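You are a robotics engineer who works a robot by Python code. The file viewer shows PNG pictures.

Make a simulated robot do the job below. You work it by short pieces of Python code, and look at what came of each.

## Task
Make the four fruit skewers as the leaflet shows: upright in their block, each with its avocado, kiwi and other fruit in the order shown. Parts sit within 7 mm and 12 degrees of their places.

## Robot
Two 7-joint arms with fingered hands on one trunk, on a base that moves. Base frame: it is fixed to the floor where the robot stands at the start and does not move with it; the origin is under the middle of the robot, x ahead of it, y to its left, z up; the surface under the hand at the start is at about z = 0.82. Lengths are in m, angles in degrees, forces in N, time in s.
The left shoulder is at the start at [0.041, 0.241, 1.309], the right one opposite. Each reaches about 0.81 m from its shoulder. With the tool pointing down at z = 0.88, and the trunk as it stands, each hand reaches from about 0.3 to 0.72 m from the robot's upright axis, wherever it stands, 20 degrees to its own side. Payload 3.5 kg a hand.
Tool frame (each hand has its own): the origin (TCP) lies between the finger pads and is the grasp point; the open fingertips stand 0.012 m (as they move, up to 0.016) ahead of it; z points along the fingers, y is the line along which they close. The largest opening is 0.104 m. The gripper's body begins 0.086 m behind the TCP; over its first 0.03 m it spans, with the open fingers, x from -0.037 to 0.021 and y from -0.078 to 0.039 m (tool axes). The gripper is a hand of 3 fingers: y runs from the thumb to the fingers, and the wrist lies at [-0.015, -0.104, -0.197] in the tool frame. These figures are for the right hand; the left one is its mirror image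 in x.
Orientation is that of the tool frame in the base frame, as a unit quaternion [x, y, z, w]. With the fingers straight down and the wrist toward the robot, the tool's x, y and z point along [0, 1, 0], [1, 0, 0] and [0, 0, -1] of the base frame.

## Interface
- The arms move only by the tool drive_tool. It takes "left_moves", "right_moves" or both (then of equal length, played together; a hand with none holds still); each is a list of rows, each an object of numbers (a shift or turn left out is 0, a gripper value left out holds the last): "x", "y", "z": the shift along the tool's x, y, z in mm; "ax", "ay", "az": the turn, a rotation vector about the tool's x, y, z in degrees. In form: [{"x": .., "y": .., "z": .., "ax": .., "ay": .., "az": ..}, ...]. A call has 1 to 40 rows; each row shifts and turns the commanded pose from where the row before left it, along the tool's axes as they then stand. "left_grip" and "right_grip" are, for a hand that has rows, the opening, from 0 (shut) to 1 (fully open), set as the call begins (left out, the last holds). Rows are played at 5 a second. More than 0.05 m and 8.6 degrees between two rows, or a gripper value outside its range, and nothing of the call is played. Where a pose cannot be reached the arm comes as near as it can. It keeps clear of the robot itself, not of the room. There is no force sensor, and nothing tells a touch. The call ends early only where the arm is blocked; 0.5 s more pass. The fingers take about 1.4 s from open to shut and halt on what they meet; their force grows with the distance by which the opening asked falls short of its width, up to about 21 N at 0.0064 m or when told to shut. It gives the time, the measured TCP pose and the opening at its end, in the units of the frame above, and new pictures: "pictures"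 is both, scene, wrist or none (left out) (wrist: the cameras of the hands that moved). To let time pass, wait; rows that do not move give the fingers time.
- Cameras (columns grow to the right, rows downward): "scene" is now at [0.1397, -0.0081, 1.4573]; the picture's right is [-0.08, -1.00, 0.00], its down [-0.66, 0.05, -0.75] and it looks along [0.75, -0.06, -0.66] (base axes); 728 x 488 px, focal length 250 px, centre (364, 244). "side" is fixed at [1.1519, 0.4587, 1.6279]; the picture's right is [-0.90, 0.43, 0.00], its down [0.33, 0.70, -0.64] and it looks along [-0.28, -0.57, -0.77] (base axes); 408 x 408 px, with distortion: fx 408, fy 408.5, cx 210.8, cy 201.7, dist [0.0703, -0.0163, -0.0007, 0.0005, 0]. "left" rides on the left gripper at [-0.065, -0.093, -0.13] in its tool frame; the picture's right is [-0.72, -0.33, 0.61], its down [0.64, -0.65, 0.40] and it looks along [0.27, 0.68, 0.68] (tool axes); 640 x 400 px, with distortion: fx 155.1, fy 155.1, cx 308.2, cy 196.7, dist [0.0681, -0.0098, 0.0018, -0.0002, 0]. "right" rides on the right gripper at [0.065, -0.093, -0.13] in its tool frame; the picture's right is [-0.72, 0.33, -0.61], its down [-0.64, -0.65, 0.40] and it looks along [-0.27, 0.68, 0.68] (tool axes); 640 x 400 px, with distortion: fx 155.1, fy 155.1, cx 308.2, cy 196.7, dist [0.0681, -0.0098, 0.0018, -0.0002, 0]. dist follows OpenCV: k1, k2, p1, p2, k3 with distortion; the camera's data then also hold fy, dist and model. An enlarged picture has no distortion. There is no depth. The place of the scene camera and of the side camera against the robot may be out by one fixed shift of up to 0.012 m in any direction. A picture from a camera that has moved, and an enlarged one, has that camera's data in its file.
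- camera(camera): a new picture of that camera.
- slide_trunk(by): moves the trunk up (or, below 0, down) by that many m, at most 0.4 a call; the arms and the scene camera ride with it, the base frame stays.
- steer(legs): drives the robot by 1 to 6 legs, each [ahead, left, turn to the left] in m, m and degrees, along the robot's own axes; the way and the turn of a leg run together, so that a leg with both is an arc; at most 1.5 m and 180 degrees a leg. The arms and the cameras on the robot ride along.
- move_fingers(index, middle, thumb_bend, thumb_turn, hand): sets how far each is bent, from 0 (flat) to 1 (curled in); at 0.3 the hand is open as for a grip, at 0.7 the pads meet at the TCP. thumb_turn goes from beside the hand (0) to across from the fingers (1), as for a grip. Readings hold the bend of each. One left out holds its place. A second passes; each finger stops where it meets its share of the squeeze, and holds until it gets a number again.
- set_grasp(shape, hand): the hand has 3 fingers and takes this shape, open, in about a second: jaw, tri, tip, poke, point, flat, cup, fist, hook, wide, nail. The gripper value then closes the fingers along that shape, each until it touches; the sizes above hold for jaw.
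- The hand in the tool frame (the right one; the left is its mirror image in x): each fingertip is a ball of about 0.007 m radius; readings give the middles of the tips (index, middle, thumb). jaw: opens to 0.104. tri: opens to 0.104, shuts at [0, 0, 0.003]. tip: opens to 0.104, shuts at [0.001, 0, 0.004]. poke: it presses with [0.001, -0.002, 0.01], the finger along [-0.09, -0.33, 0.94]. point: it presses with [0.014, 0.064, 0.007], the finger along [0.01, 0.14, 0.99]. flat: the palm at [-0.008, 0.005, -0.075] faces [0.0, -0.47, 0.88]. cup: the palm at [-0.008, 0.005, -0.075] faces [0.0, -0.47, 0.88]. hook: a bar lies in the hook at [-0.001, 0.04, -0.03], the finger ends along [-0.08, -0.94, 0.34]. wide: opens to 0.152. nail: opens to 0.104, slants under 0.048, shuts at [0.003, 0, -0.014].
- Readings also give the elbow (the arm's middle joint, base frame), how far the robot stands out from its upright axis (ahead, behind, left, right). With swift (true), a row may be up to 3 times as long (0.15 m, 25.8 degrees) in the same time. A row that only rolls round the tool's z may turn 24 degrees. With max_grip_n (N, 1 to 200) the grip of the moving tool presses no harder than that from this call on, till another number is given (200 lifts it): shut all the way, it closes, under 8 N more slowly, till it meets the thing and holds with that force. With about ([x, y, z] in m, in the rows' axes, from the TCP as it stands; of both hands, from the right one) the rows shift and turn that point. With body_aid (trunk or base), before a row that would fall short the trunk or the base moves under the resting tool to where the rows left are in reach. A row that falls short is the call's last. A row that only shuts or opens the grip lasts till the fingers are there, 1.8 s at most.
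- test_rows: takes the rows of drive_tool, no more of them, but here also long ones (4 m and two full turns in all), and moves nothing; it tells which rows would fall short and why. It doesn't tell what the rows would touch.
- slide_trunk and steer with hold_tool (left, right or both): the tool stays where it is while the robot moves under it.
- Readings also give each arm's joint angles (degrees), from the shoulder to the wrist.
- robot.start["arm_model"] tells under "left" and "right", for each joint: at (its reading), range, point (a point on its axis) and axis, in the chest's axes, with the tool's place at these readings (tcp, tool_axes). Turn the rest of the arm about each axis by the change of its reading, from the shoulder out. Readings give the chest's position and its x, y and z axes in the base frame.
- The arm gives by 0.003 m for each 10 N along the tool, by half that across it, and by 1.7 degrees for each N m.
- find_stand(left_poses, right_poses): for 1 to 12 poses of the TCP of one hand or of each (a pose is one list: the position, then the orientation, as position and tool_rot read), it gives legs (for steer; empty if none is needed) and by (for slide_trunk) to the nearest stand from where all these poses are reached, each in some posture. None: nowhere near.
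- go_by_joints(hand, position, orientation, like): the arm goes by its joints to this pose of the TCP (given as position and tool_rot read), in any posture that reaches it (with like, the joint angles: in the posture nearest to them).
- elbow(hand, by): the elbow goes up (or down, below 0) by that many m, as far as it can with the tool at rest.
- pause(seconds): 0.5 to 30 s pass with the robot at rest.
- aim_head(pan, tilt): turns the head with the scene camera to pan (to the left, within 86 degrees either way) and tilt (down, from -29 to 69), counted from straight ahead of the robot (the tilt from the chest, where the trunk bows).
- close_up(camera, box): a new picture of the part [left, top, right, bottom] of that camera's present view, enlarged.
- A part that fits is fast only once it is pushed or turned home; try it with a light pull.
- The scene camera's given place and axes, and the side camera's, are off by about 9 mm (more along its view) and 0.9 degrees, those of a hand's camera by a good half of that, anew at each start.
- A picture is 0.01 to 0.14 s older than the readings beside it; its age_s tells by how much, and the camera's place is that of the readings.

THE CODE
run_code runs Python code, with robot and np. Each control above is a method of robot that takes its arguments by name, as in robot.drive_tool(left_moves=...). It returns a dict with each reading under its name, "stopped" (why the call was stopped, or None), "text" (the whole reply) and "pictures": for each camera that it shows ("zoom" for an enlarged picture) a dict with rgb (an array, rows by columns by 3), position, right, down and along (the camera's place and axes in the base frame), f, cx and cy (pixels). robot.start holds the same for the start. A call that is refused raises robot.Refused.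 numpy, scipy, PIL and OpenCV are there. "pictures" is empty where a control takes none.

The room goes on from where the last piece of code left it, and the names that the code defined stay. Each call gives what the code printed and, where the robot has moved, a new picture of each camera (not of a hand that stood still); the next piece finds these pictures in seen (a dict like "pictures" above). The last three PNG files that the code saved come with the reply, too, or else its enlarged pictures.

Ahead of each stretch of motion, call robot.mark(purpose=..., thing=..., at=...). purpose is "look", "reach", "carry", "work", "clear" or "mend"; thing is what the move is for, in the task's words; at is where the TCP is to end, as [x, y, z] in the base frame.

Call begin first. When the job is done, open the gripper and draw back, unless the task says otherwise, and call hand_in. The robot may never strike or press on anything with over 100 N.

Request:
begin()

```text
The code runs in /workdir/runs/start0.
clock: 0.0
left_position: [0.4107, 0.1768, 1.0642]
left_tool_rot: [0.707, 0.707, 0.0, 0.001]
left_width: 0.1037
left_shape: jaw
left_bend: [0.3, 0.3, 0.3, 0.97]
left_fingertips: [[-0.0061, 0.0582, 0.0025], [0.0107, 0.0595, 0.0034], [-0.0001, -0.0583, 0.0016]]
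left_joint angles: [23.6, 13.0, -18.3, 135.5, 7.2, -115.2, 24.4]
left_elbow: [0.1706, 0.3011, 1.04]
right_position: [0.5058, -0.2211, 0.997]
right_tool_rot: [0.707, 0.707, 0.001, 0.0]
right_width: 0.1037
right_shape: jaw
right_bend: [0.3, 0.3, 0.3, 0.97]
right_fingertips: [[0.006, 0.0579, 0.0028], [-0.0116, 0.0587, 0.0038], [-0.0003, -0.0594, 0.0021]]
right_joint angles: [25.1, 14.8, -12.6, 110.8, 10.5, -92.3, 16.7]
right_elbow: [0.1758, -0.3115, 1.0461]
trunk travel left (down, up): [-0.405, 0.349]
robot x, y, heading: [-0.0005, -0.0021, 0.0]
stands out: [0.581, 0.24, 0.361, 0.373]
chest position: [0.0208, -0.0004, 1.3111]
chest axes: [[0.9982, 0.0, -0.0592], [0.0, 1.0, 0.0], [0.0592, 0.0, 0.9982]]
head pan, tilt: [-4.6, 41.5]
at 0 s; pictures: scene, right, left, side
```

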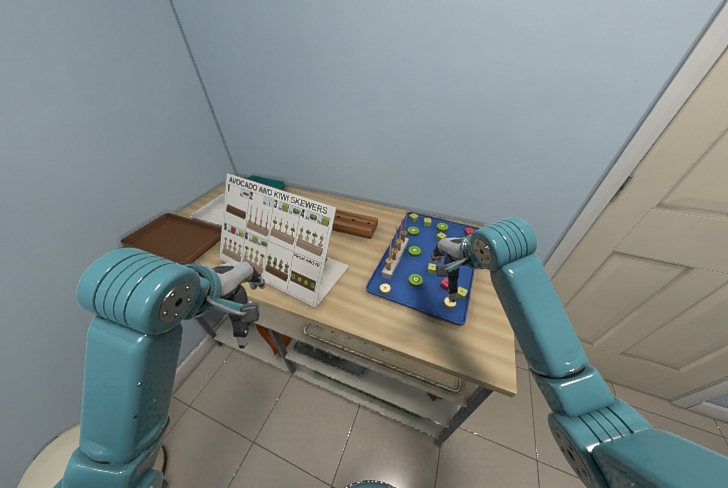

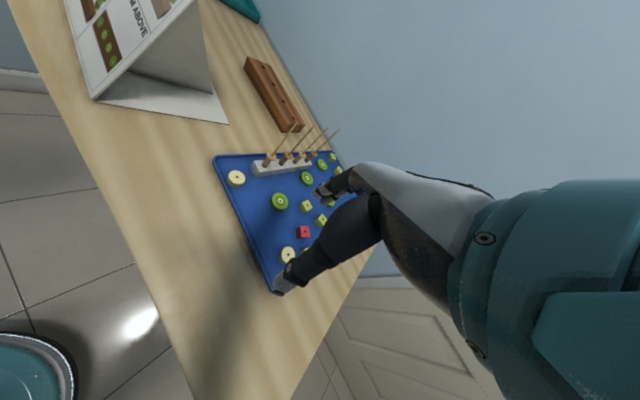

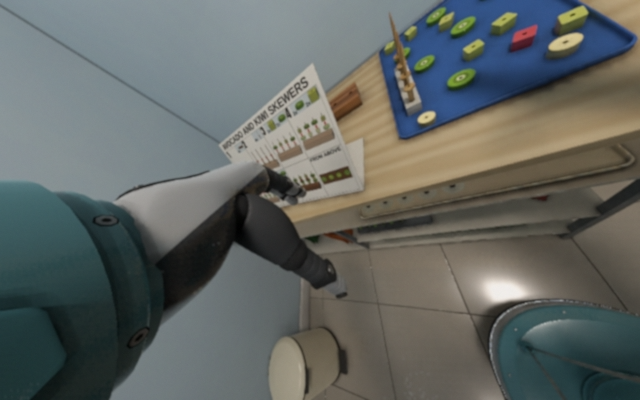

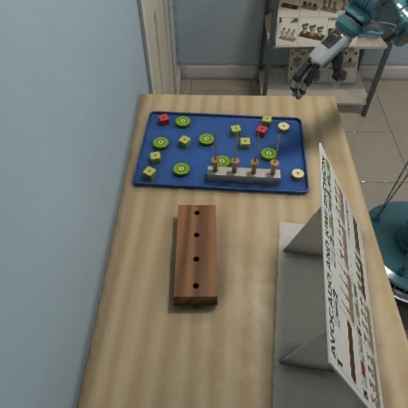

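```python
from PIL import Image
import numpy as np, json
def save(p,name,scale=1):
    im=Image.fromarray(p['rgb'].astype(np.uint8))
    if scale!=1: im=im.resize((int(im.width*scale),int(im.height*scale)),Image.LANCZOS)
    im.save(name)
z=robot.close_up(camera='scene',box=[215,165,345,315])
p=z['pictures']['zoom']; print({k:v for k,v in p.items() if k!='rgb'},p['rgb'].shape)
save(p,'leaf.png')
z2=robot.close_up(camera='side',box=[125,100,320,210]); save(z2['pictures']['zoom'],'tray_side.png')
z3=robot.close_up(camera='scene',box=[355,200,495,335]); save(z3['pictures']['zoom'],'tray_scene.png')
print(robot.start.keys())
print(robot.start['arm_model'])
```

```text
{'position': array([ 0.1397, -0.0081,  1.4573]), 'right': array([-0.0796, -0.9968,  0.    ]), 'down': array([-0.6612,  0.0528, -0.7484]), 'along': array([ 0.746 , -0.0596, -0.6633]), 'f': 814.8, 'cx': 637.3, 'cy': 257.0, 'age_s': 0.04} (488, 728, 3)
dict_keys(['stopped', 'text', 'clock', 'left_position', 'left_tool_rot', 'left_width', 'left_shape', 'left_bend', 'left_fingertips', 'left_joint angles', 'left_elbow', 'right_position', 'right_tool_rot', 'right_width', 'right_shape', 'right_bend', 'right_fingertips', 'right_joint angles', 'right_elbow', 'trunk travel left (down, up)', 'robot x, y, heading', 'stands out', 'chest position', 'chest axes', 'head pan, tilt', 'pictures', 'arm_model'])
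{'left': {'at': [23.55, 12.97, -18.28, 135.49, 7.18, -115.17, 24.43], 'range': [[-66.0, 170.0], [-23.0, 147.0], [-147.0, 147.0], [2.0, 144.0], [-164.0, 164.0], [-115.0, 115.0], [-172.0, 172.0]], 'point': [[0.02, 0.1735, 0.0], [0.02, 0.2405, 0.0], [0.0552, 0.2608, -0.0808], [0.1633, 0.2994, -0.2604], [0.2209, 0.2644, -0.1955], [0.2876, 0.1935, -0.0331], [0.3232, 0.1935, -0.075]], 'axis': [[0.0, -1.0, 0.0], [0.9167, 0.0, 0.3996], [-0.3894, -0.2245, 0.8933], [-0.2023, -0.9253, -0.3207], [-0.3522, 0.3744, -0.8578], [-0.315, -0.9105, -0.268], [-0.6479, -0.0001, 0.7617]], 'slides': [False, False, False, False, False, False, False], 'tcp': [0.4035, 0.1784, -0.2239], 'tool_axes': [[-0.0001, 1.0, 0.0001], [0.9983, 0.0001, 0.059], [0.059, 0.0001, -0.9983]]}, 'right': {'at': [25.08, 14.8, -12.61, 110.77, 10.55, -92.26, 16.73], 'range': [[-66.0, 170.0], [-23.0, 147.0], [-147.0, 147.0], [2.0, 144.0], [-164.0, 164.0], [-115.0, 115.0], [-172.0, 172.0]], 'point': [[0.02, -0.1735, 0.0], [0.02, -0.2405, 0.0], [0.0571, -0.2636, -0.0792], [0.1697, -0.3115, -0.2537], [0.2526, -0.2906, -0.2156], [0.3857, -0.2361, -0.0925], [0.4213, -0.2361, -0.1344]], 'axis': [[0.0, -1.0, 0.0], [-0.9057, 0.0, -0.4239], [0.4098, -0.2555, -0.8757], [0.092, -0.9435, 0.3184], [0.7033, 0.2879, 0.65], [0.2195, -0.9576, 0.1867], [0.6479, 0.0001, -0.7617]], 'slides': [False, False, False, False, False, False, False], 'tcp': [0.5016, -0.221, -0.2833], 'tool_axes': [[-0.0003, 1.0, -0.0002], [0.9983, 0.0003, 0.059], [0.059, -0.0001, -0.9983]]}}
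at 0 s; pictures: leaf.png, tray_side.png, tray_scene.png
```

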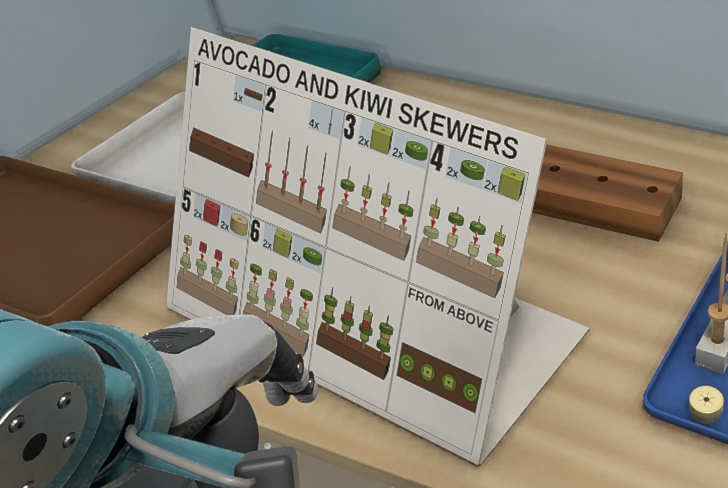

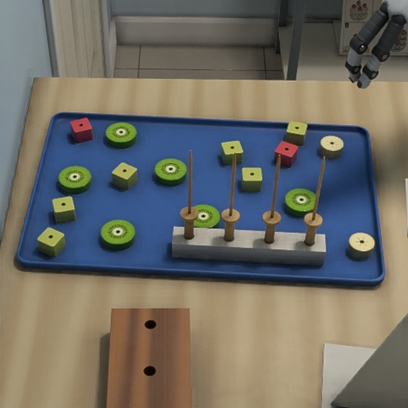

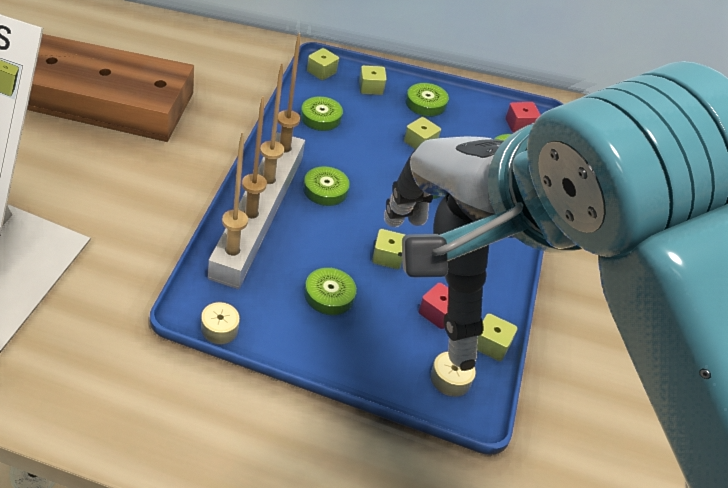

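```python
def zoom(cam,box,name=None,scale=1):
    z=robot.close_up(camera=cam,box=[float(b) for b in box]); p=z['pictures']['zoom']
    if name: save(p,name,scale)
    return p
a=zoom('scene',[262,190,332,262],'l1.png',2)
b=zoom('scene',[218,215,288,285],'l2.png',2)
c=zoom('scene',[255,240,325,310],'l3.png',2)
print(a['f'],b['f'],c['f'])
```

```text
1697.5 1746.0 1746.0
at 0 s; pictures: l1.png, l2.png, l3.png
```

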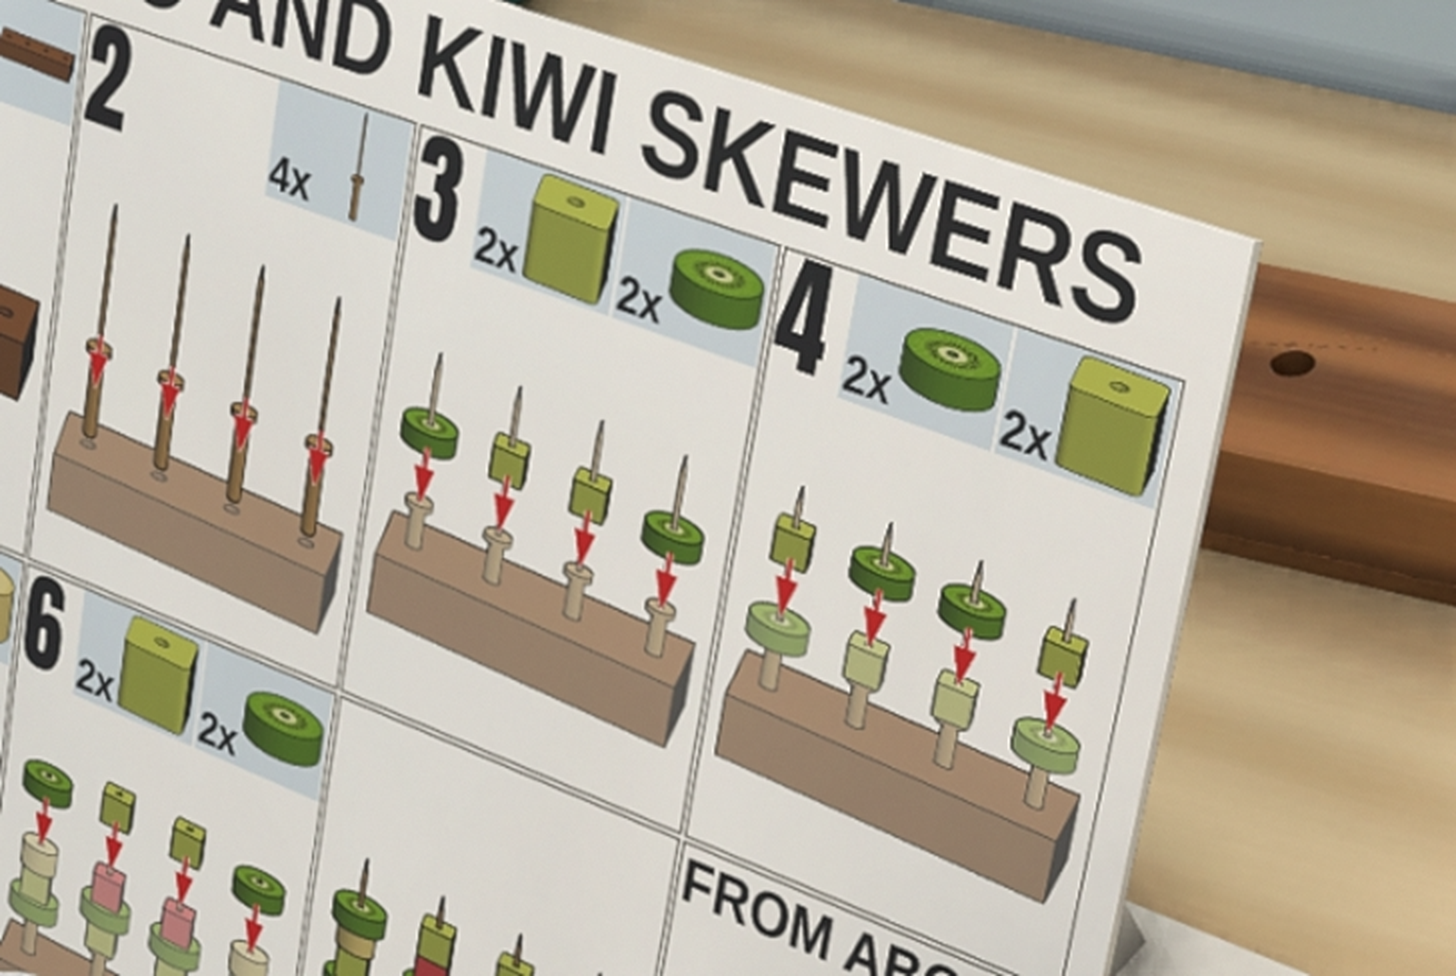

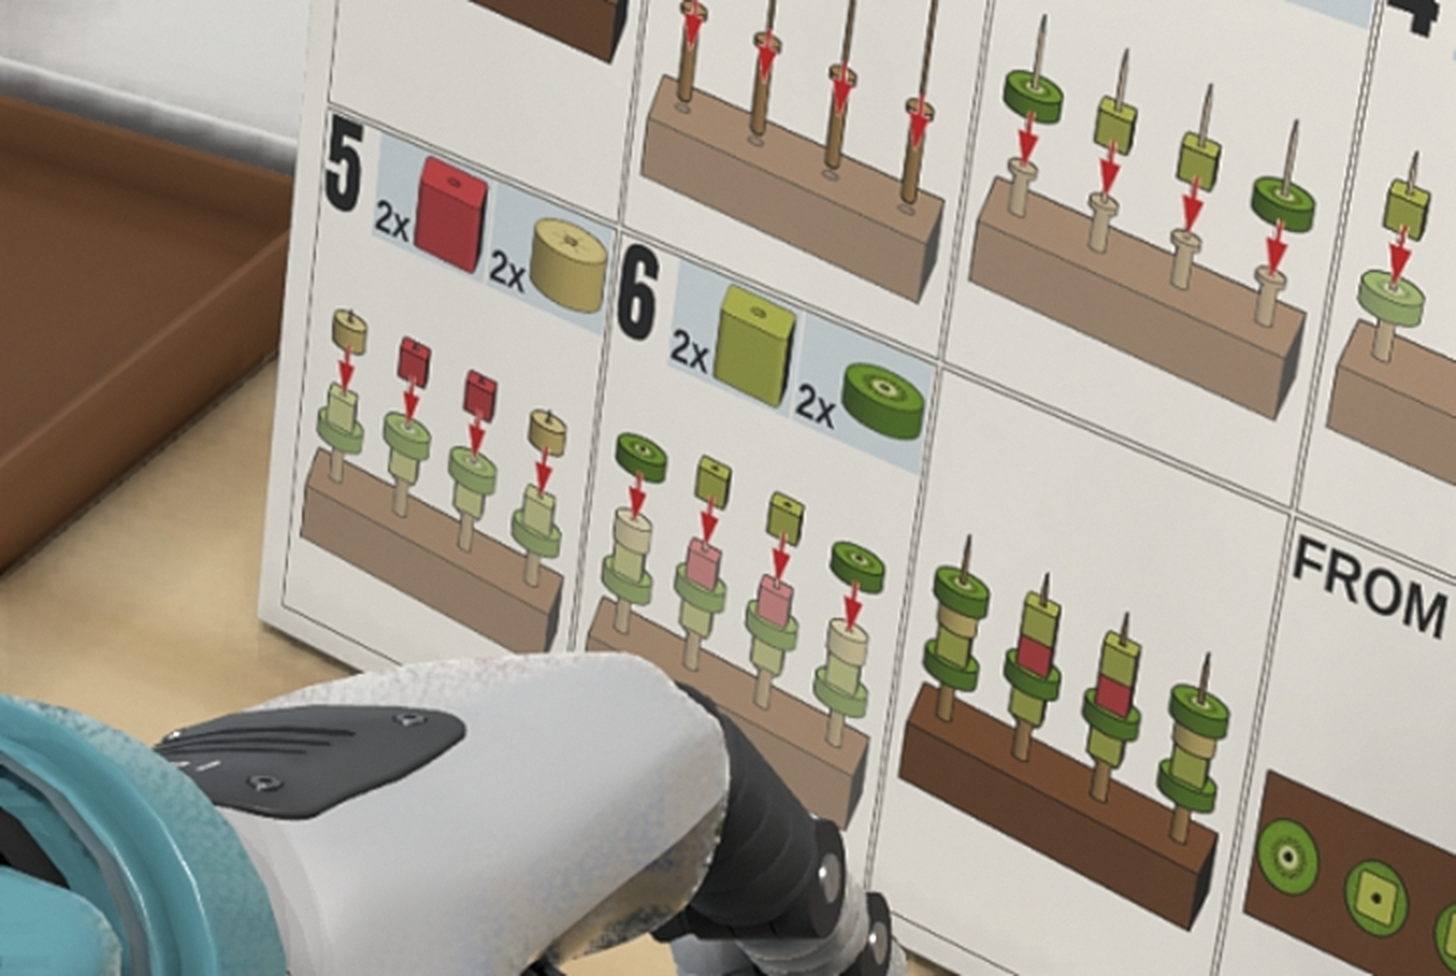

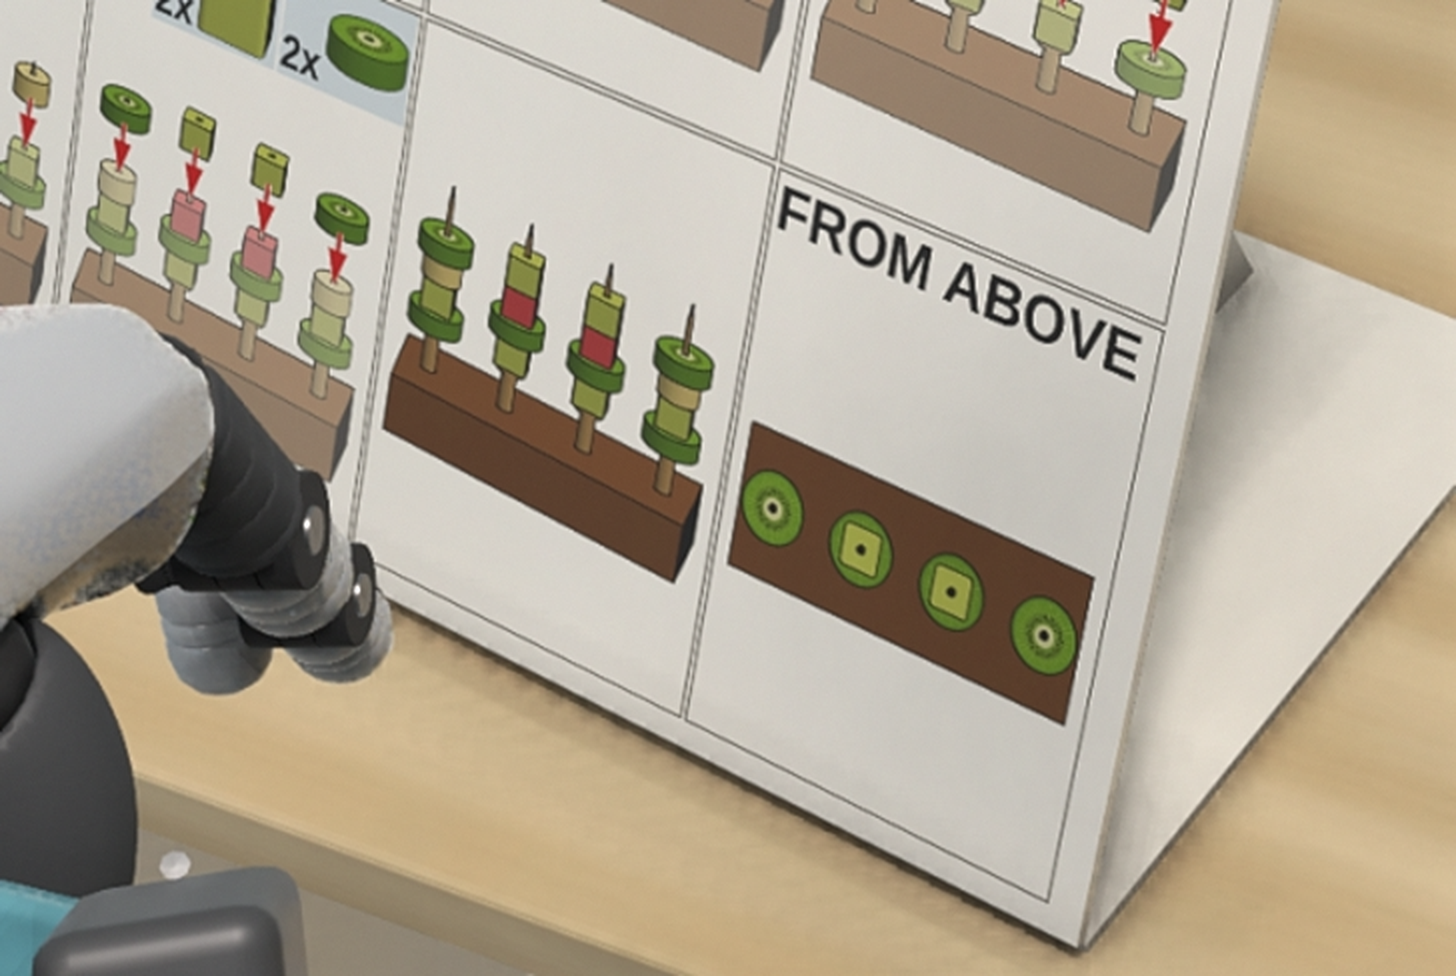

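```python
import cv2
S0=robot.start['pictures']
for k,v in S0.items(): print(k,{a:b for a,b in v.items() if a!='rgb'})
zs1=zoom('side',[200,125,290,195],'s1.png',2.5)
zs2=zoom('side',[150,195,250,315],'s2.png',2.5)
zc1=zoom('scene',[360,205,440,300],'c1.png',2)
for p in (zs1,zs2,zc1): print({a:b for a,b in p.items() if a!='rgb'},p['rgb'].shape)
```

```text
scene {'position': array([ 0.1397, -0.0081,  1.4573]), 'right': array([-0.0796, -0.9968,  0.    ]), 'down': array([-0.6612,  0.0528, -0.7484]), 'along': array([ 0.746 , -0.0596, -0.6633]), 'f': 250.5, 'cx': 364.0, 'cy': 244.0, 'age_s': 0.04}
right {'position': array([ 0.4135, -0.1563,  1.1296]), 'right': array([ 0.3266, -0.719 ,  0.6135]), 'down': array([-0.6524, -0.6412, -0.404 ]), 'along': array([ 0.6839, -0.2684, -0.6785]), 'f': 155.1, 'cx': 308.2, 'cy': 196.7, 'fy': 155.1, 'dist': array([ 0.0681, -0.0098,  0.0018, -0.0002,  0.    ]), 'model': 'radial', 'age_s': 0.02}
left {'position': array([0.3168, 0.1126, 1.192 ]), 'right': array([-0.3257, -0.7188, -0.6141]), 'down': array([-0.6532,  0.6407, -0.4036]), 'along': array([ 0.6835,  0.2698, -0.6782]), 'f': 155.1, 'cx': 308.2, 'cy': 196.7, 'fy': 155.1, 'dist': array([ 0.0681, -0.0098,  0.0018, -0.0002,  0.    ]), 'model': 'radial', 'age_s': 0.049}
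side {'position': array([1.1519, 0.4587, 1.6279]), 'right': array([-0.9018,  0.4322,  0.    ]), 'down': array([ 0.3332,  0.6953, -0.6368]), 'along': array([-0.2752, -0.5743, -0.771 ]), 'f': 408.0, 'cx': 210.8, 'cy': 201.7, 'fy': 408.5, 'dist': array([ 0.0703, -0.0163, -0.0007,  0.0005,  0.    ]), 'model': 'radial', 'age_s': 0.017}
{'position': array([1.1519, 0.4587, 1.6279]), 'right': array([-0.9018,  0.4322,  0.    ]), 'down': array([ 0.3332,  0.6953, -0.6368]), 'along': array([-0.2752, -0.5743, -0.771 ]), 'f': 1853.5, 'cx': 49.1, 'cy': 392.5, 'age_s': 0.017} (408, 408, 3)
{'position': array([1.1519, 0.4587, 1.6279]), 'right': array([-0.9018,  0.4322,  0.    ]), 'down': array([ 0.3332,  0.6953, -0.6368]), 'along': array([-0.2752, -0.5743, -0.771 ]), 'f': 1395.5, 'cx': 240.8, 'cy': 22.8, 'age_s': 0.017} (408, 408, 3)
{'position': array([ 0.1397, -0.0081,  1.4573]), 'right': array([-0.0796, -0.9968,  0.    ]), 'down': array([-0.6612,  0.0528, -0.7484]), 'along': array([ 0.746 , -0.0596, -0.6633]), 'f': 1286.5, 'cx': 179.1, 'cy': 200.3, 'age_s': 0.04} (488, 728, 3)
at 0 s; pictures: s1.png, s2.png, c1.png
```

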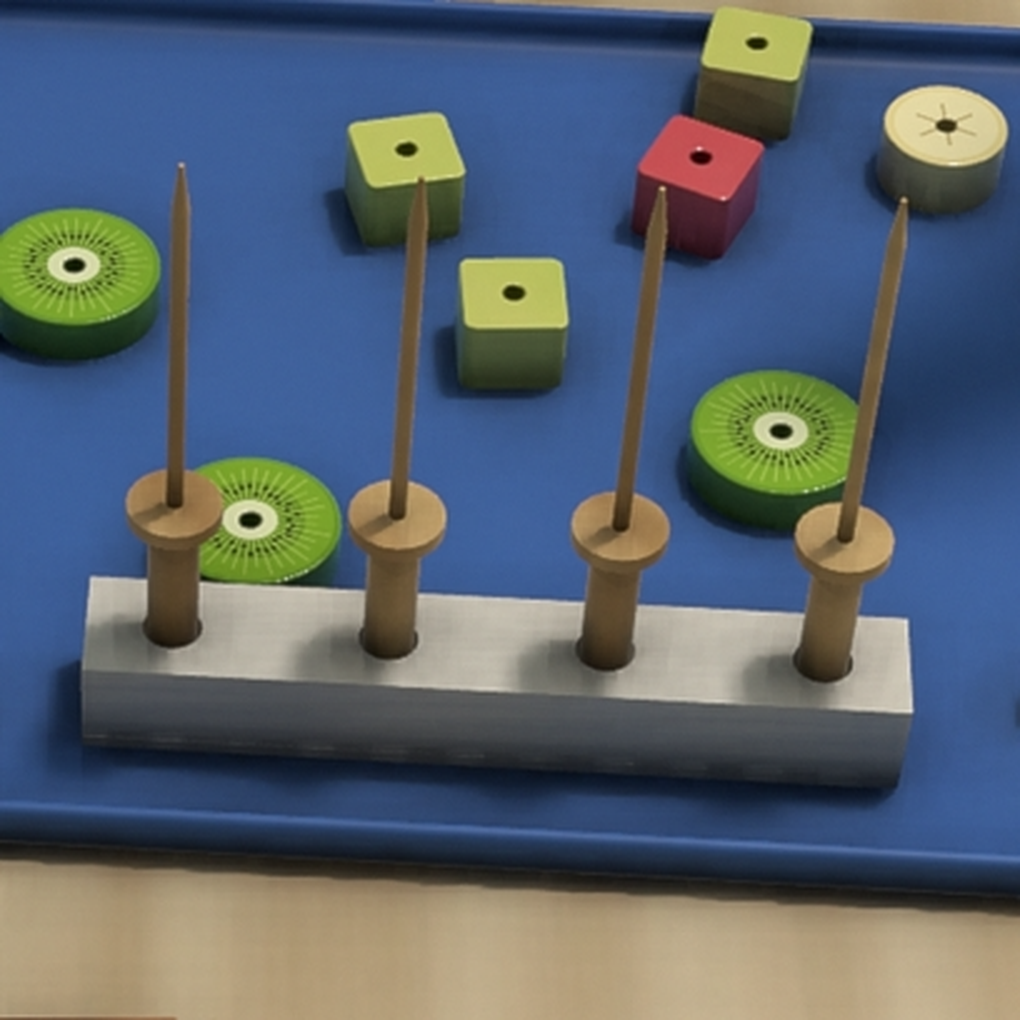

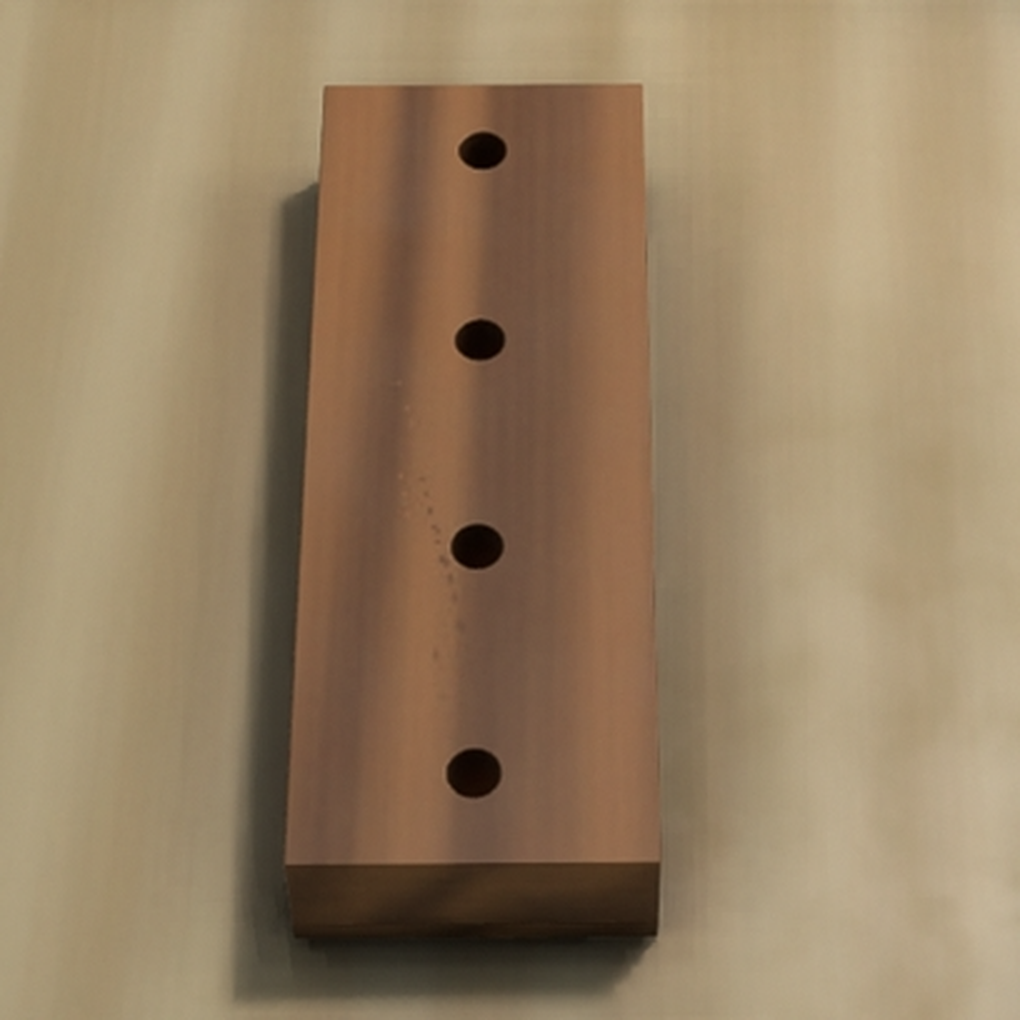

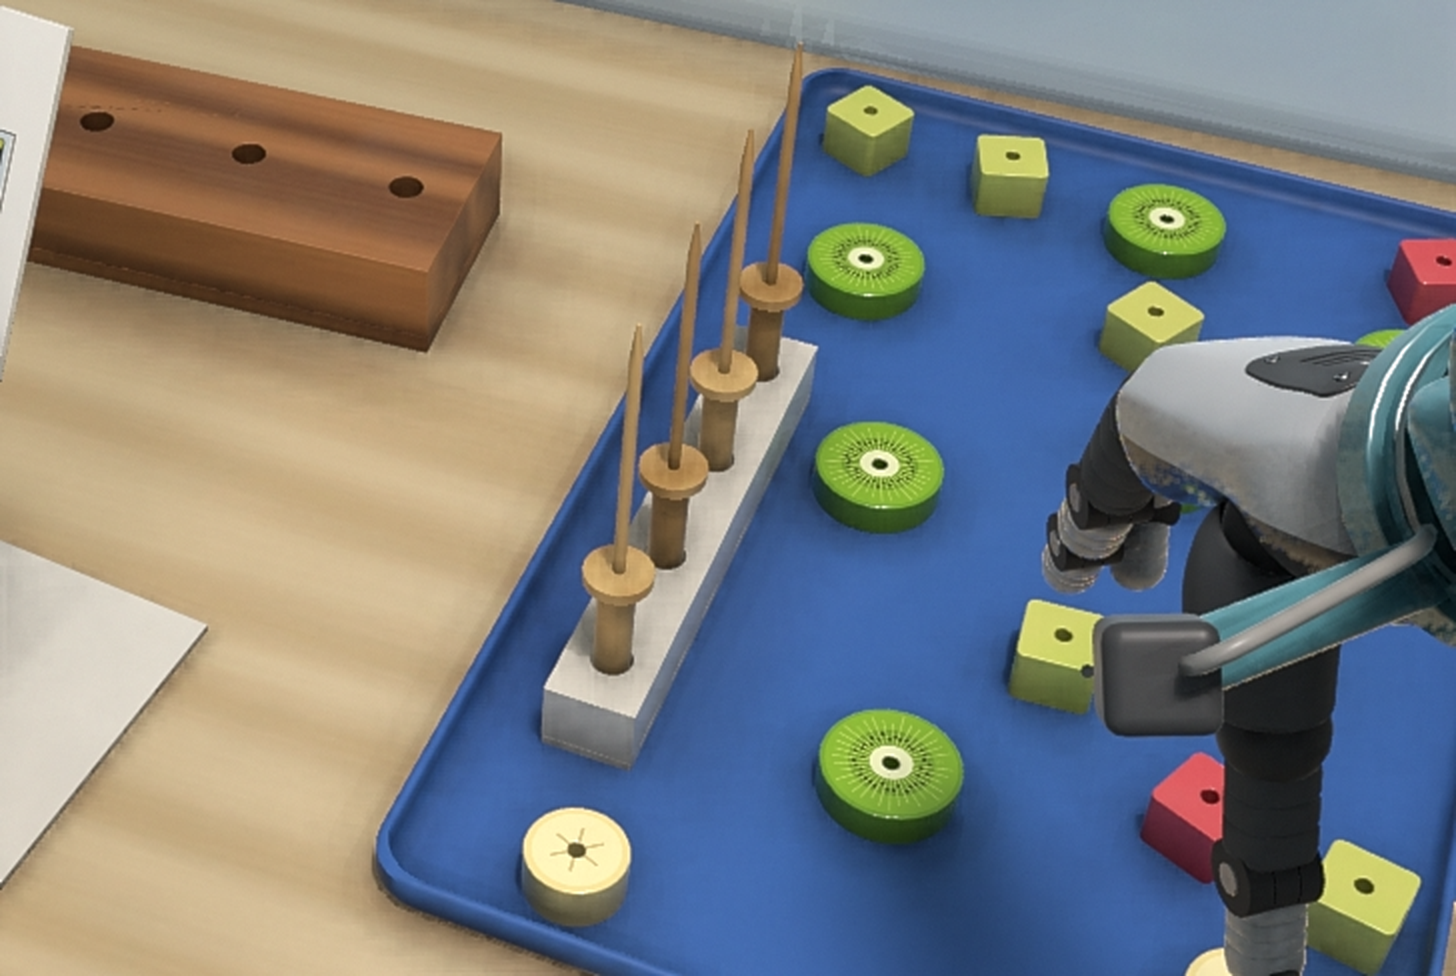

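```python
from scipy.spatial.transform import Rotation as Rot
from scipy.optimize import least_squares
np.set_printoptions(precision=4,suppress=True,linewidth=160)
def camR(p):
    R=np.stack([p['right'],p['down'],p['along']],1).astype(float)
    U,_,Vt=np.linalg.svd(R); return U@Vt
def norm_xy(p,u,v):
    fy=p.get('fy',p['f'])
    if 'dist' in p:
        K=np.array([[p['f'],0,p['cx']],[0,fy,p['cy']],[0,0,1.]])
        o=cv2.undistortPointsIter(np.array([[[u,v]]],float),K,np.array(p['dist'],float),None,None,(3,100,1e-10))
        return o[0,0]
    return np.array([(u-p['cx'])/p['f'],(v-p['cy'])/fy])
def pix(p,xy):
    x,y=xy; fy=p.get('fy',p['f'])
    if 'dist' in p:
        k1,k2,p1,p2,k3=p['dist']; r2=x*x+y*y; d=1+k1*r2+k2*r2*r2+k3*r2**3
        x,y=x*d+2*p1*x*y+p2*(r2+2*x*x), y*d+p1*(r2+2*y*y)+2*p2*x*y
    return np.array([p['cx']+p['f']*x,p['cy']+fy*y])
def raw_plane(p,u,v,z):
    d=camR(p)@np.r_[norm_xy(p,u,v),1]; return p['position']+d*(z-p['position'][2])/d[2]
def raw_proj(p,X):
    c=camR(p).T@(np.array(X)-p['position']); return pix(p,c[:2]/c[2])
zr=zoom('right',[215,45,365,215],'r1.png',2)
zr2=zoom('right',[215,150,345,290],'r2.png',2)
zl=zoom('left',[320,0,600,135],'lf1.png',2)
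for p in (zr,zr2,zl): print({a:b for a,b in p.items() if a!='rgb'},p['rgb'].shape)
```

```text
{'position': array([ 0.4135, -0.1563,  1.1296]), 'right': array([ 0.3266, -0.719 ,  0.6135]), 'down': array([-0.6524, -0.6412, -0.404 ]), 'along': array([ 0.6839, -0.2684, -0.6785]), 'f': 377.5, 'cx': 362.3, 'cy': 352.3, 'age_s': 0.02} (397, 640, 3)
{'position': array([ 0.4135, -0.1563,  1.1296]), 'right': array([ 0.3266, -0.719 ,  0.6135]), 'down': array([-0.6524, -0.6412, -0.404 ]), 'along': array([ 0.6839, -0.2684, -0.6785]), 'f': 448.5, 'cx': 398.5, 'cy': 134.1, 'age_s': 0.02} (397, 640, 3)
{'position': array([0.3168, 0.1126, 1.192 ]), 'right': array([-0.3257, -0.7188, -0.6141]), 'down': array([-0.6532,  0.6407, -0.4036]), 'along': array([ 0.6835,  0.2698, -0.6782]), 'f': 393.3, 'cx': -28.0, 'cy': 484.1, 'age_s': 0.049} (397, 640, 3)
at 0 s; pictures: r1.png, r2.png, lf1.png
```

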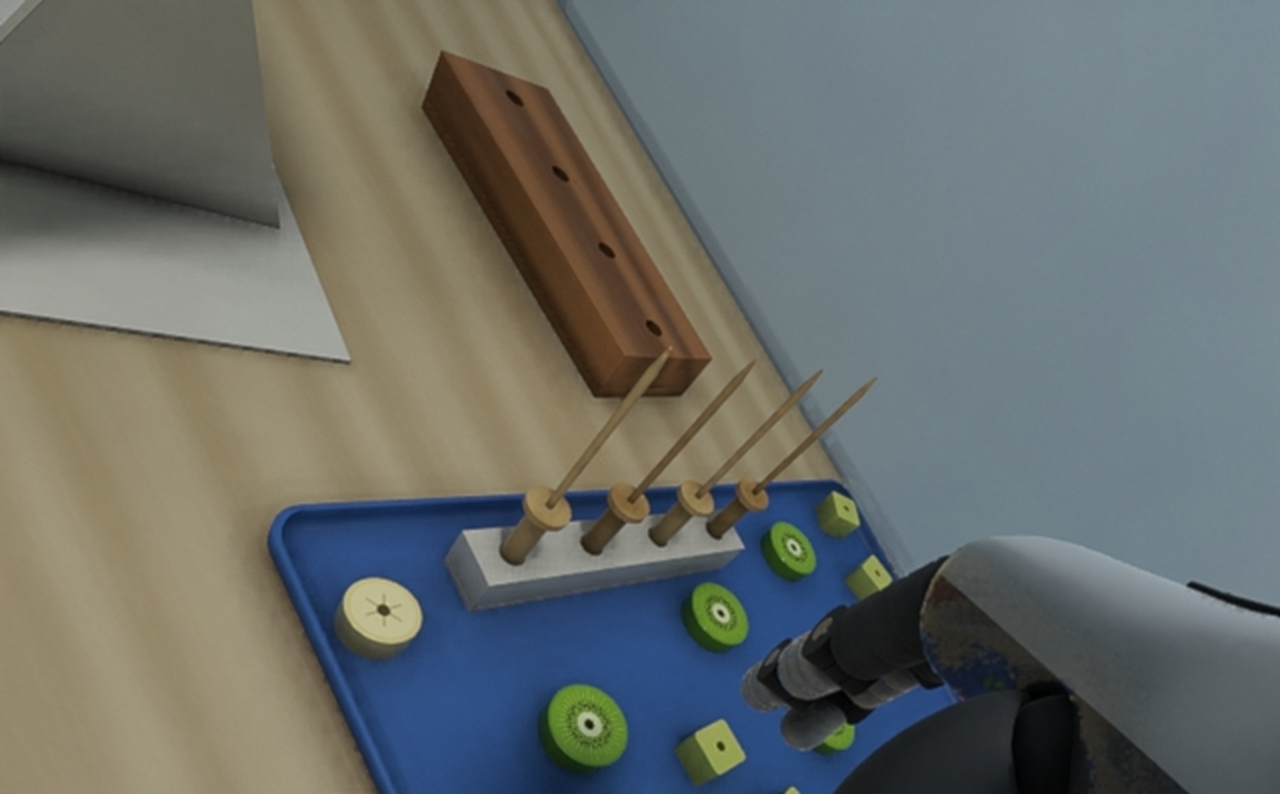

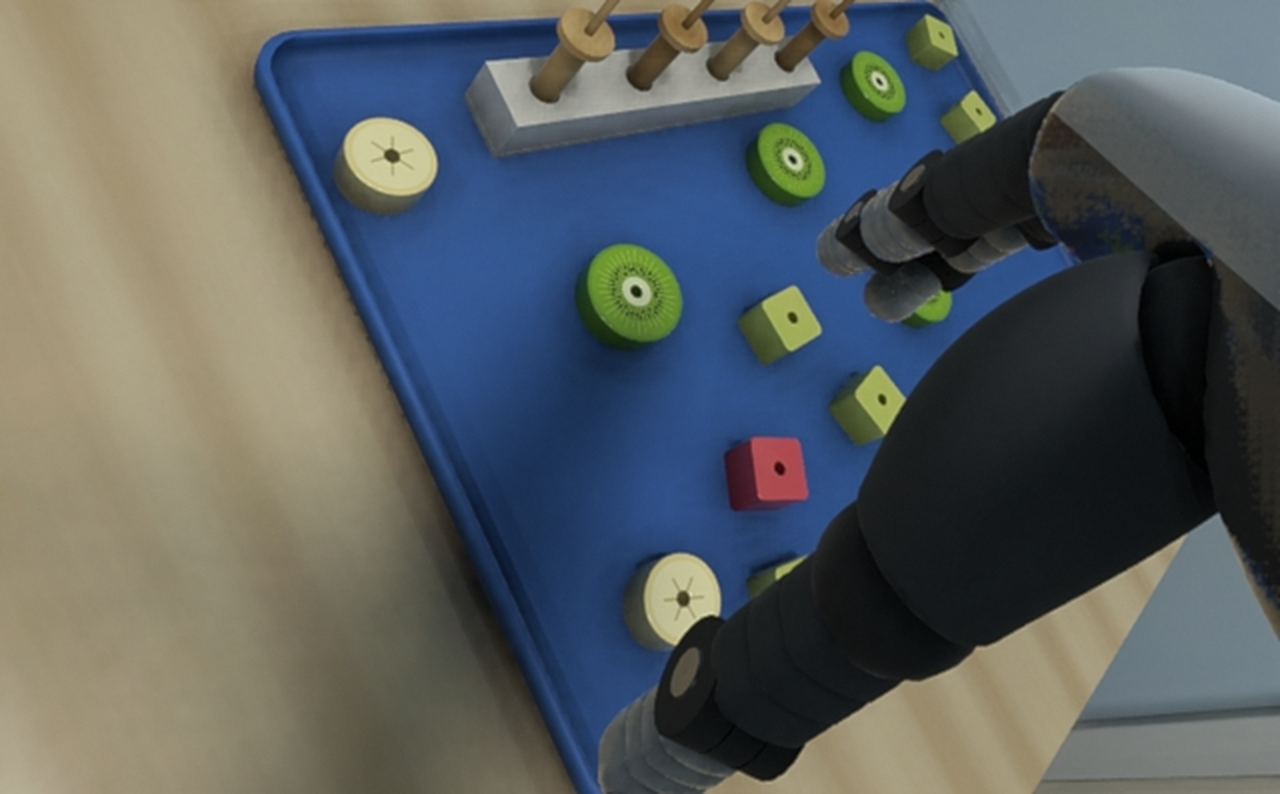

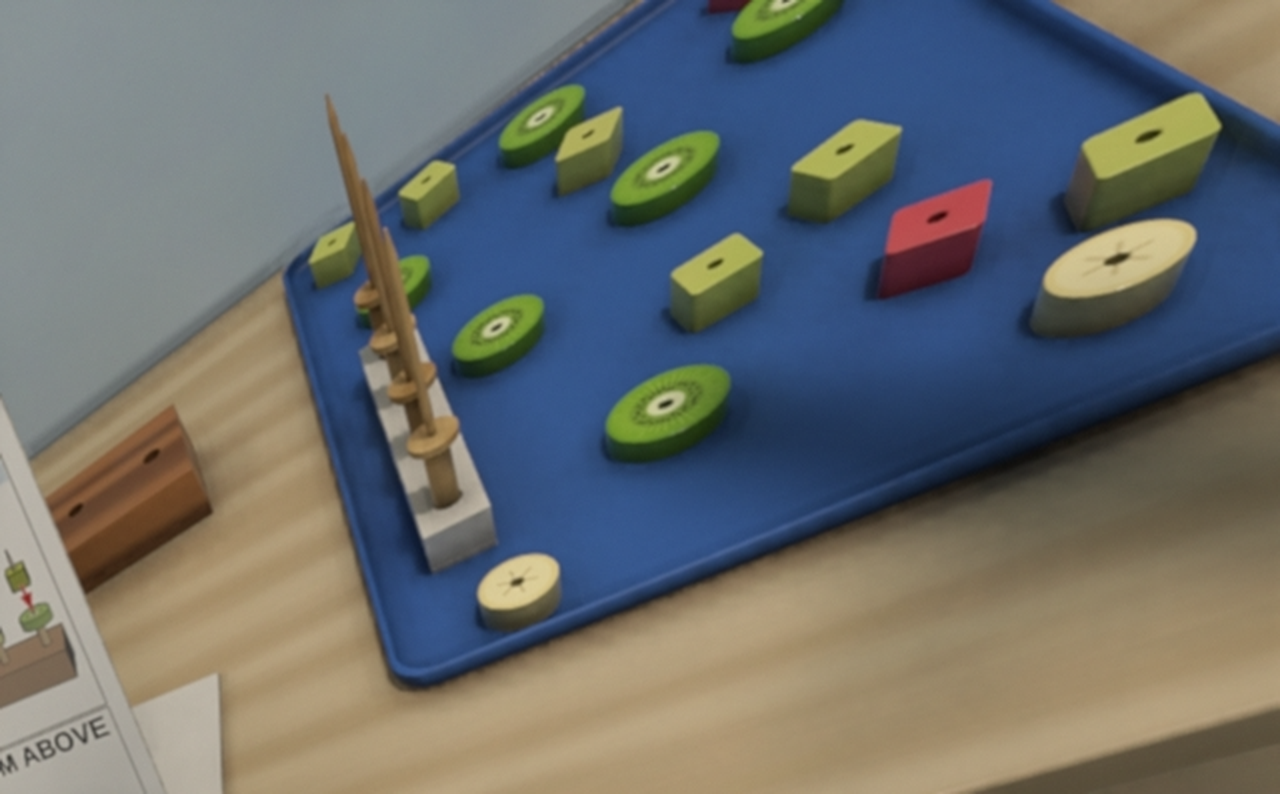

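```python
from scipy import ndimage as ndi
SZ={'scene':(728,488),'side':(408,408),'left':(640,400),'right':(640,400)}
def zoom_at(cam,uv,mag=6.0):
    W,H=SZ[cam]; w=W/mag/2; h=H/mag/2
    u=min(max(uv[0],w),W-w); v=min(max(uv[1],h),H-h)
    return zoom(cam,[u-w,v-h,u+w,v+h])
def find_hole(p,uv,rad,rsearch):
    # dark blob of about radius rad (px) near uv ; returns centre in 'edge' pixel convention (pixel centre=i+0.5)
    g=p['rgb'].astype(float).max(2)
    s=max(rad*0.5,0.8)
    a=ndi.gaussian_filter(g,s); b=ndi.gaussian_filter(g,rad*1.6)
    resp=(b-a)/(b+10)
    yy,xx=np.mgrid[:g.shape[0],:g.shape[1]]
    m=((xx-uv[0])**2+(yy-uv[1])**2)<rsearch**2
    if not m.any(): return None
    r=np.where(m,resp,-9); j,i=np.unravel_index(r.argmax(),r.shape)
    d=np.hypot(xx-i,yy-j)
    lo=np.percentile(g[d<rad*0.6+0.8],30); hi=np.median(g[(d>rad*1.3)&(d<rad*1.9+1)])
    th=(lo+hi)/2
    lab,n=ndi.label((g<th)&(d<rad*2.0+1))
    if lab[j,i]==0: return None
    mm=ndi.binary_fill_holes(lab==lab[j,i]); md=ndi.binary_dilation(mm,iterations=1)
    w=np.clip((hi-g)/(hi-lo)*2-0.5,0,1)*md; w[ndi.binary_erosion(mm)]=1
    return np.array([(w*xx).sum()/w.sum()+0.5,(w*yy).sum()/w.sum()+0.5]),r.max(),w.sum()
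def sheet(tiles,name,cols=8,size=160):
    rows=(len(tiles)+cols-1)//cols
    im=np.zeros((rows*size,cols*size,3),np.uint8)
    for k,(lab,p,uv,half) in enumerate(tiles):
        s=size/(2*half)
        M=np.array([[s,0,size/2-0.5-s*(uv[0]-0.5)],[0,s,size/2-0.5-s*(uv[1]-0.5)]])
        t=cv2.warpAffine(p['rgb'].astype(np.uint8),M,(size,size),flags=cv2.INTER_CUBIC)
        c=size//2
        t[c,c-3:c+3]=(255,0,255); t[c-3:c+3,c]=(255,0,255)
        cv2.putText(t,lab,(2,12),cv2.FONT_HERSHEY_SIMPLEX,0.4,(255,255,255),1)
        im[(k//cols)*size:(k//cols+1)*size,(k%cols)*size:(k%cols+1)*size]=t
    Image.fromarray(im).save(name)
pz=z2['pictures']['zoom']
init={'K1':(121,132),'K2':(74,178),'K3':(170,169),'K4':(117,232),'K5':(203,216),'K6':(302,200),
'A1':(124,169),'A2':(64,203),'A3':(51,236),'A4':(232,147),'A5':(251,174),'A6':(297,127),'R1':(81,124),'R2':(286,149),'B1':(332,143),'B2':(361,241)}
h0={'K':0.837,'A':0.848,'R':0.848,'B':0.843,'H':0.855}
P={k:raw_plane(pz,*v,h0[k[0]]) for k,v in init.items()}
for i,uv in enumerate([(483,150),(480,340),(477,546),(474,773)]): P['H%d'%(i+1)]=raw_plane(zs2,uv[0]/2.5,uv[1]/2.5,0.855)
tiles=[];OBS=[]
for k,X in P.items():
    p=zoom_at('side',raw_proj(S0['side'],X)); uv=raw_proj(p,X)
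    dist=np.linalg.norm(X-p['position']); rad=p['f']*(0.006 if k[0]=='H' else 0.0027)/dist
    r=find_hole(p,uv,rad,rad*2)
    tiles.append((k,p,r[0],30)); OBS.append(dict(cam='side',key=k,xy=norm_xy(p,*r[0]),t=0))
    P[k]=raw_plane(p,*r[0],h0[k[0]]); print(k,P[k],round(r[1],2))
sheet(tiles,'t.png')
```

```text
K1 [ 0.8095 -0.4495  0.837 ] 0.47
K2 [ 0.9032 -0.3906  0.837 ] 0.52
K3 [ 0.7788 -0.3482  0.837 ] 0.49
K4 [ 0.8909 -0.2691  0.837 ] 0.54
K5 [ 0.7794 -0.2471  0.837 ] 0.52
K6 [ 0.6482 -0.2185  0.837 ] 0.49
A1 [ 0.8418 -0.3605  0.848 ] 0.5
A2 [ 0.9392 -0.3354  0.848 ] 0.51
A3 [ 0.9744 -0.2874  0.848 ] 0.52
A4 [ 0.6884 -0.3402  0.848 ] 0.49
A5 [ 0.6897 -0.2805  0.848 ] 0.5
A6 [ 0.5857 -0.3381  0.848 ] 0.48
R1 [ 0.8594 -0.4762  0.848 ] 0.44
R2 [ 0.6219 -0.3047  0.848 ] 0.46
B1 [ 0.5549 -0.293   0.843 ] 0.47
B2 [ 0.6226 -0.1145  0.843 ] 0.51
H1 [ 0.921  -0.1004  0.855 ] 0.63
H2 [ 0.9483 -0.0419  0.855 ] 0.64
H3 [0.9756 0.0168 0.855 ] 0.63
H4 [1.003  0.0754 0.855 ] 0.6
at 0 s; pictures: t.png
```

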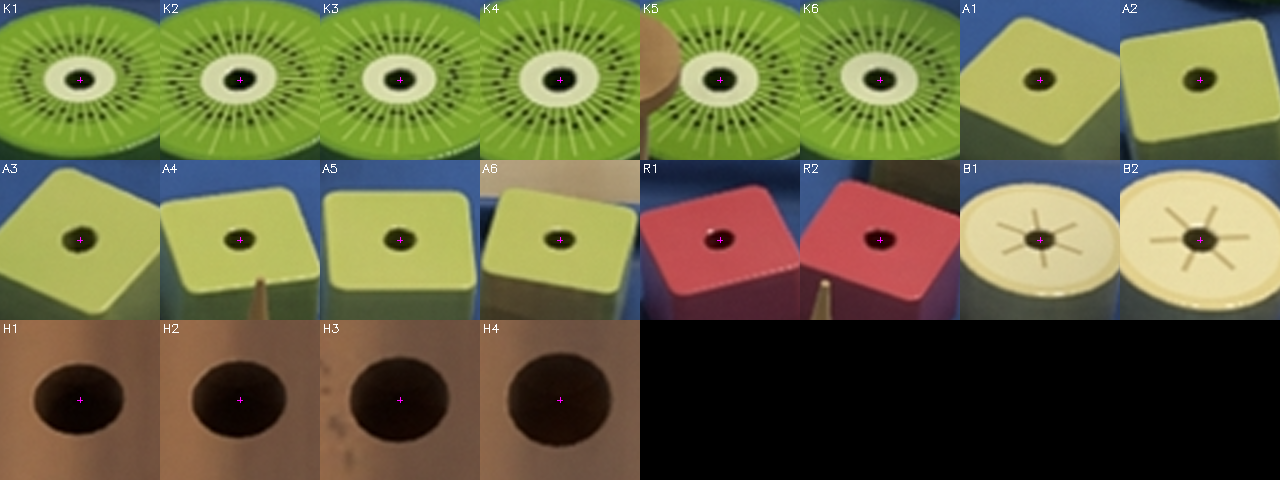

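```python
seeds={'scene':[(zc1,2,{'A3':(870,110),'A2':(1012,156),'K2':(1166,219),'K4':(865,259),'A1':(1156,311),'R1':(1443,261),'K5':(879,464),'A5':(1063,635),'K6':(890,763),'R2':(1210,796),'A6':(1364,886),'B2':(576,850),'H1':(405,187),'H2':(248,153),'H3':(96,121)})],
'right':[(zr,2,{'H4':(515,97),'H3':(560,174),'H2':(606,250),'H1':(654,328),'B2':(384,610),'K6':(589,724),'K5':(721,613),'K4':(794,547),'A3':(845,508),'A2':(877,573),'A5':(720,746)}),(zr2,2,{'A4':(882,399),'R2':(780,468),'B1':(683,599)})],
'left':[(zl,2,{'B2':(517,582),'K6':(667,404),'K5':(497,328),'A5':(715,263),'R2':(937,216),'B1':(1117,259),'A6':(1148,135),'A4':(845,149),'K3':(664,168),'A1':(588,134),'K2':(541,118),'A2':(426,180),'A3':(333,243),'H1':(151,457),'H2':(76,510)})]}
tiles=[]
for cam,L in seeds.items():
    for pz_,s,D in L:
        for k,uv in D.items():
            xy=norm_xy(pz_,uv[0]/s,uv[1]/s)
            p=zoom_at(cam,pix(S0[cam],xy)); u=pix(p,xy)
            dep=(P[k]-p['position'])@p['along']; rad=p['f']*(0.005 if k[0]=='H' else 0.0025)/dep
            r=find_hole(p,u,rad,rad)
            if r is None: print('no',cam,k); continue
            tiles.append((cam[0]+k,p,r[0],24)); OBS.append(dict(cam=cam,key=k,xy=norm_xy(p,*r[0]),t=0))
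sheet(tiles,'t.png',cols=10,size=130)
tipseed={'scene':(zc1,2,{'T1':(639,325),'T2':(697,224),'T3':(750,130),'T4':(800,43)}),'side':(zs1,2.5,{'T4':(182,163),'T3':(421,177),'T2':(662,187),'T1':(904,198)}),'right':(zr,2,{'T1':(671,346),'T2':(754,361),'T3':(822,370),'T4':(876,378)})}
tiles=[]
for cam,(pz_,s,D) in tipseed.items():
    for k,uv in D.items():
        xy=norm_xy(pz_,uv[0]/s,uv[1]/s); p=zoom_at(cam,pix(S0[cam],xy)); tiles.append((cam+k,p,pix(p,xy),12))
        OBS.append(dict(cam=cam,key=k,xy=xy,t=0,w=0.5))
sheet(tiles,'t2.png',cols=4,size=200)
```

```text
at 0 s; pictures: t.png, t2.png
```

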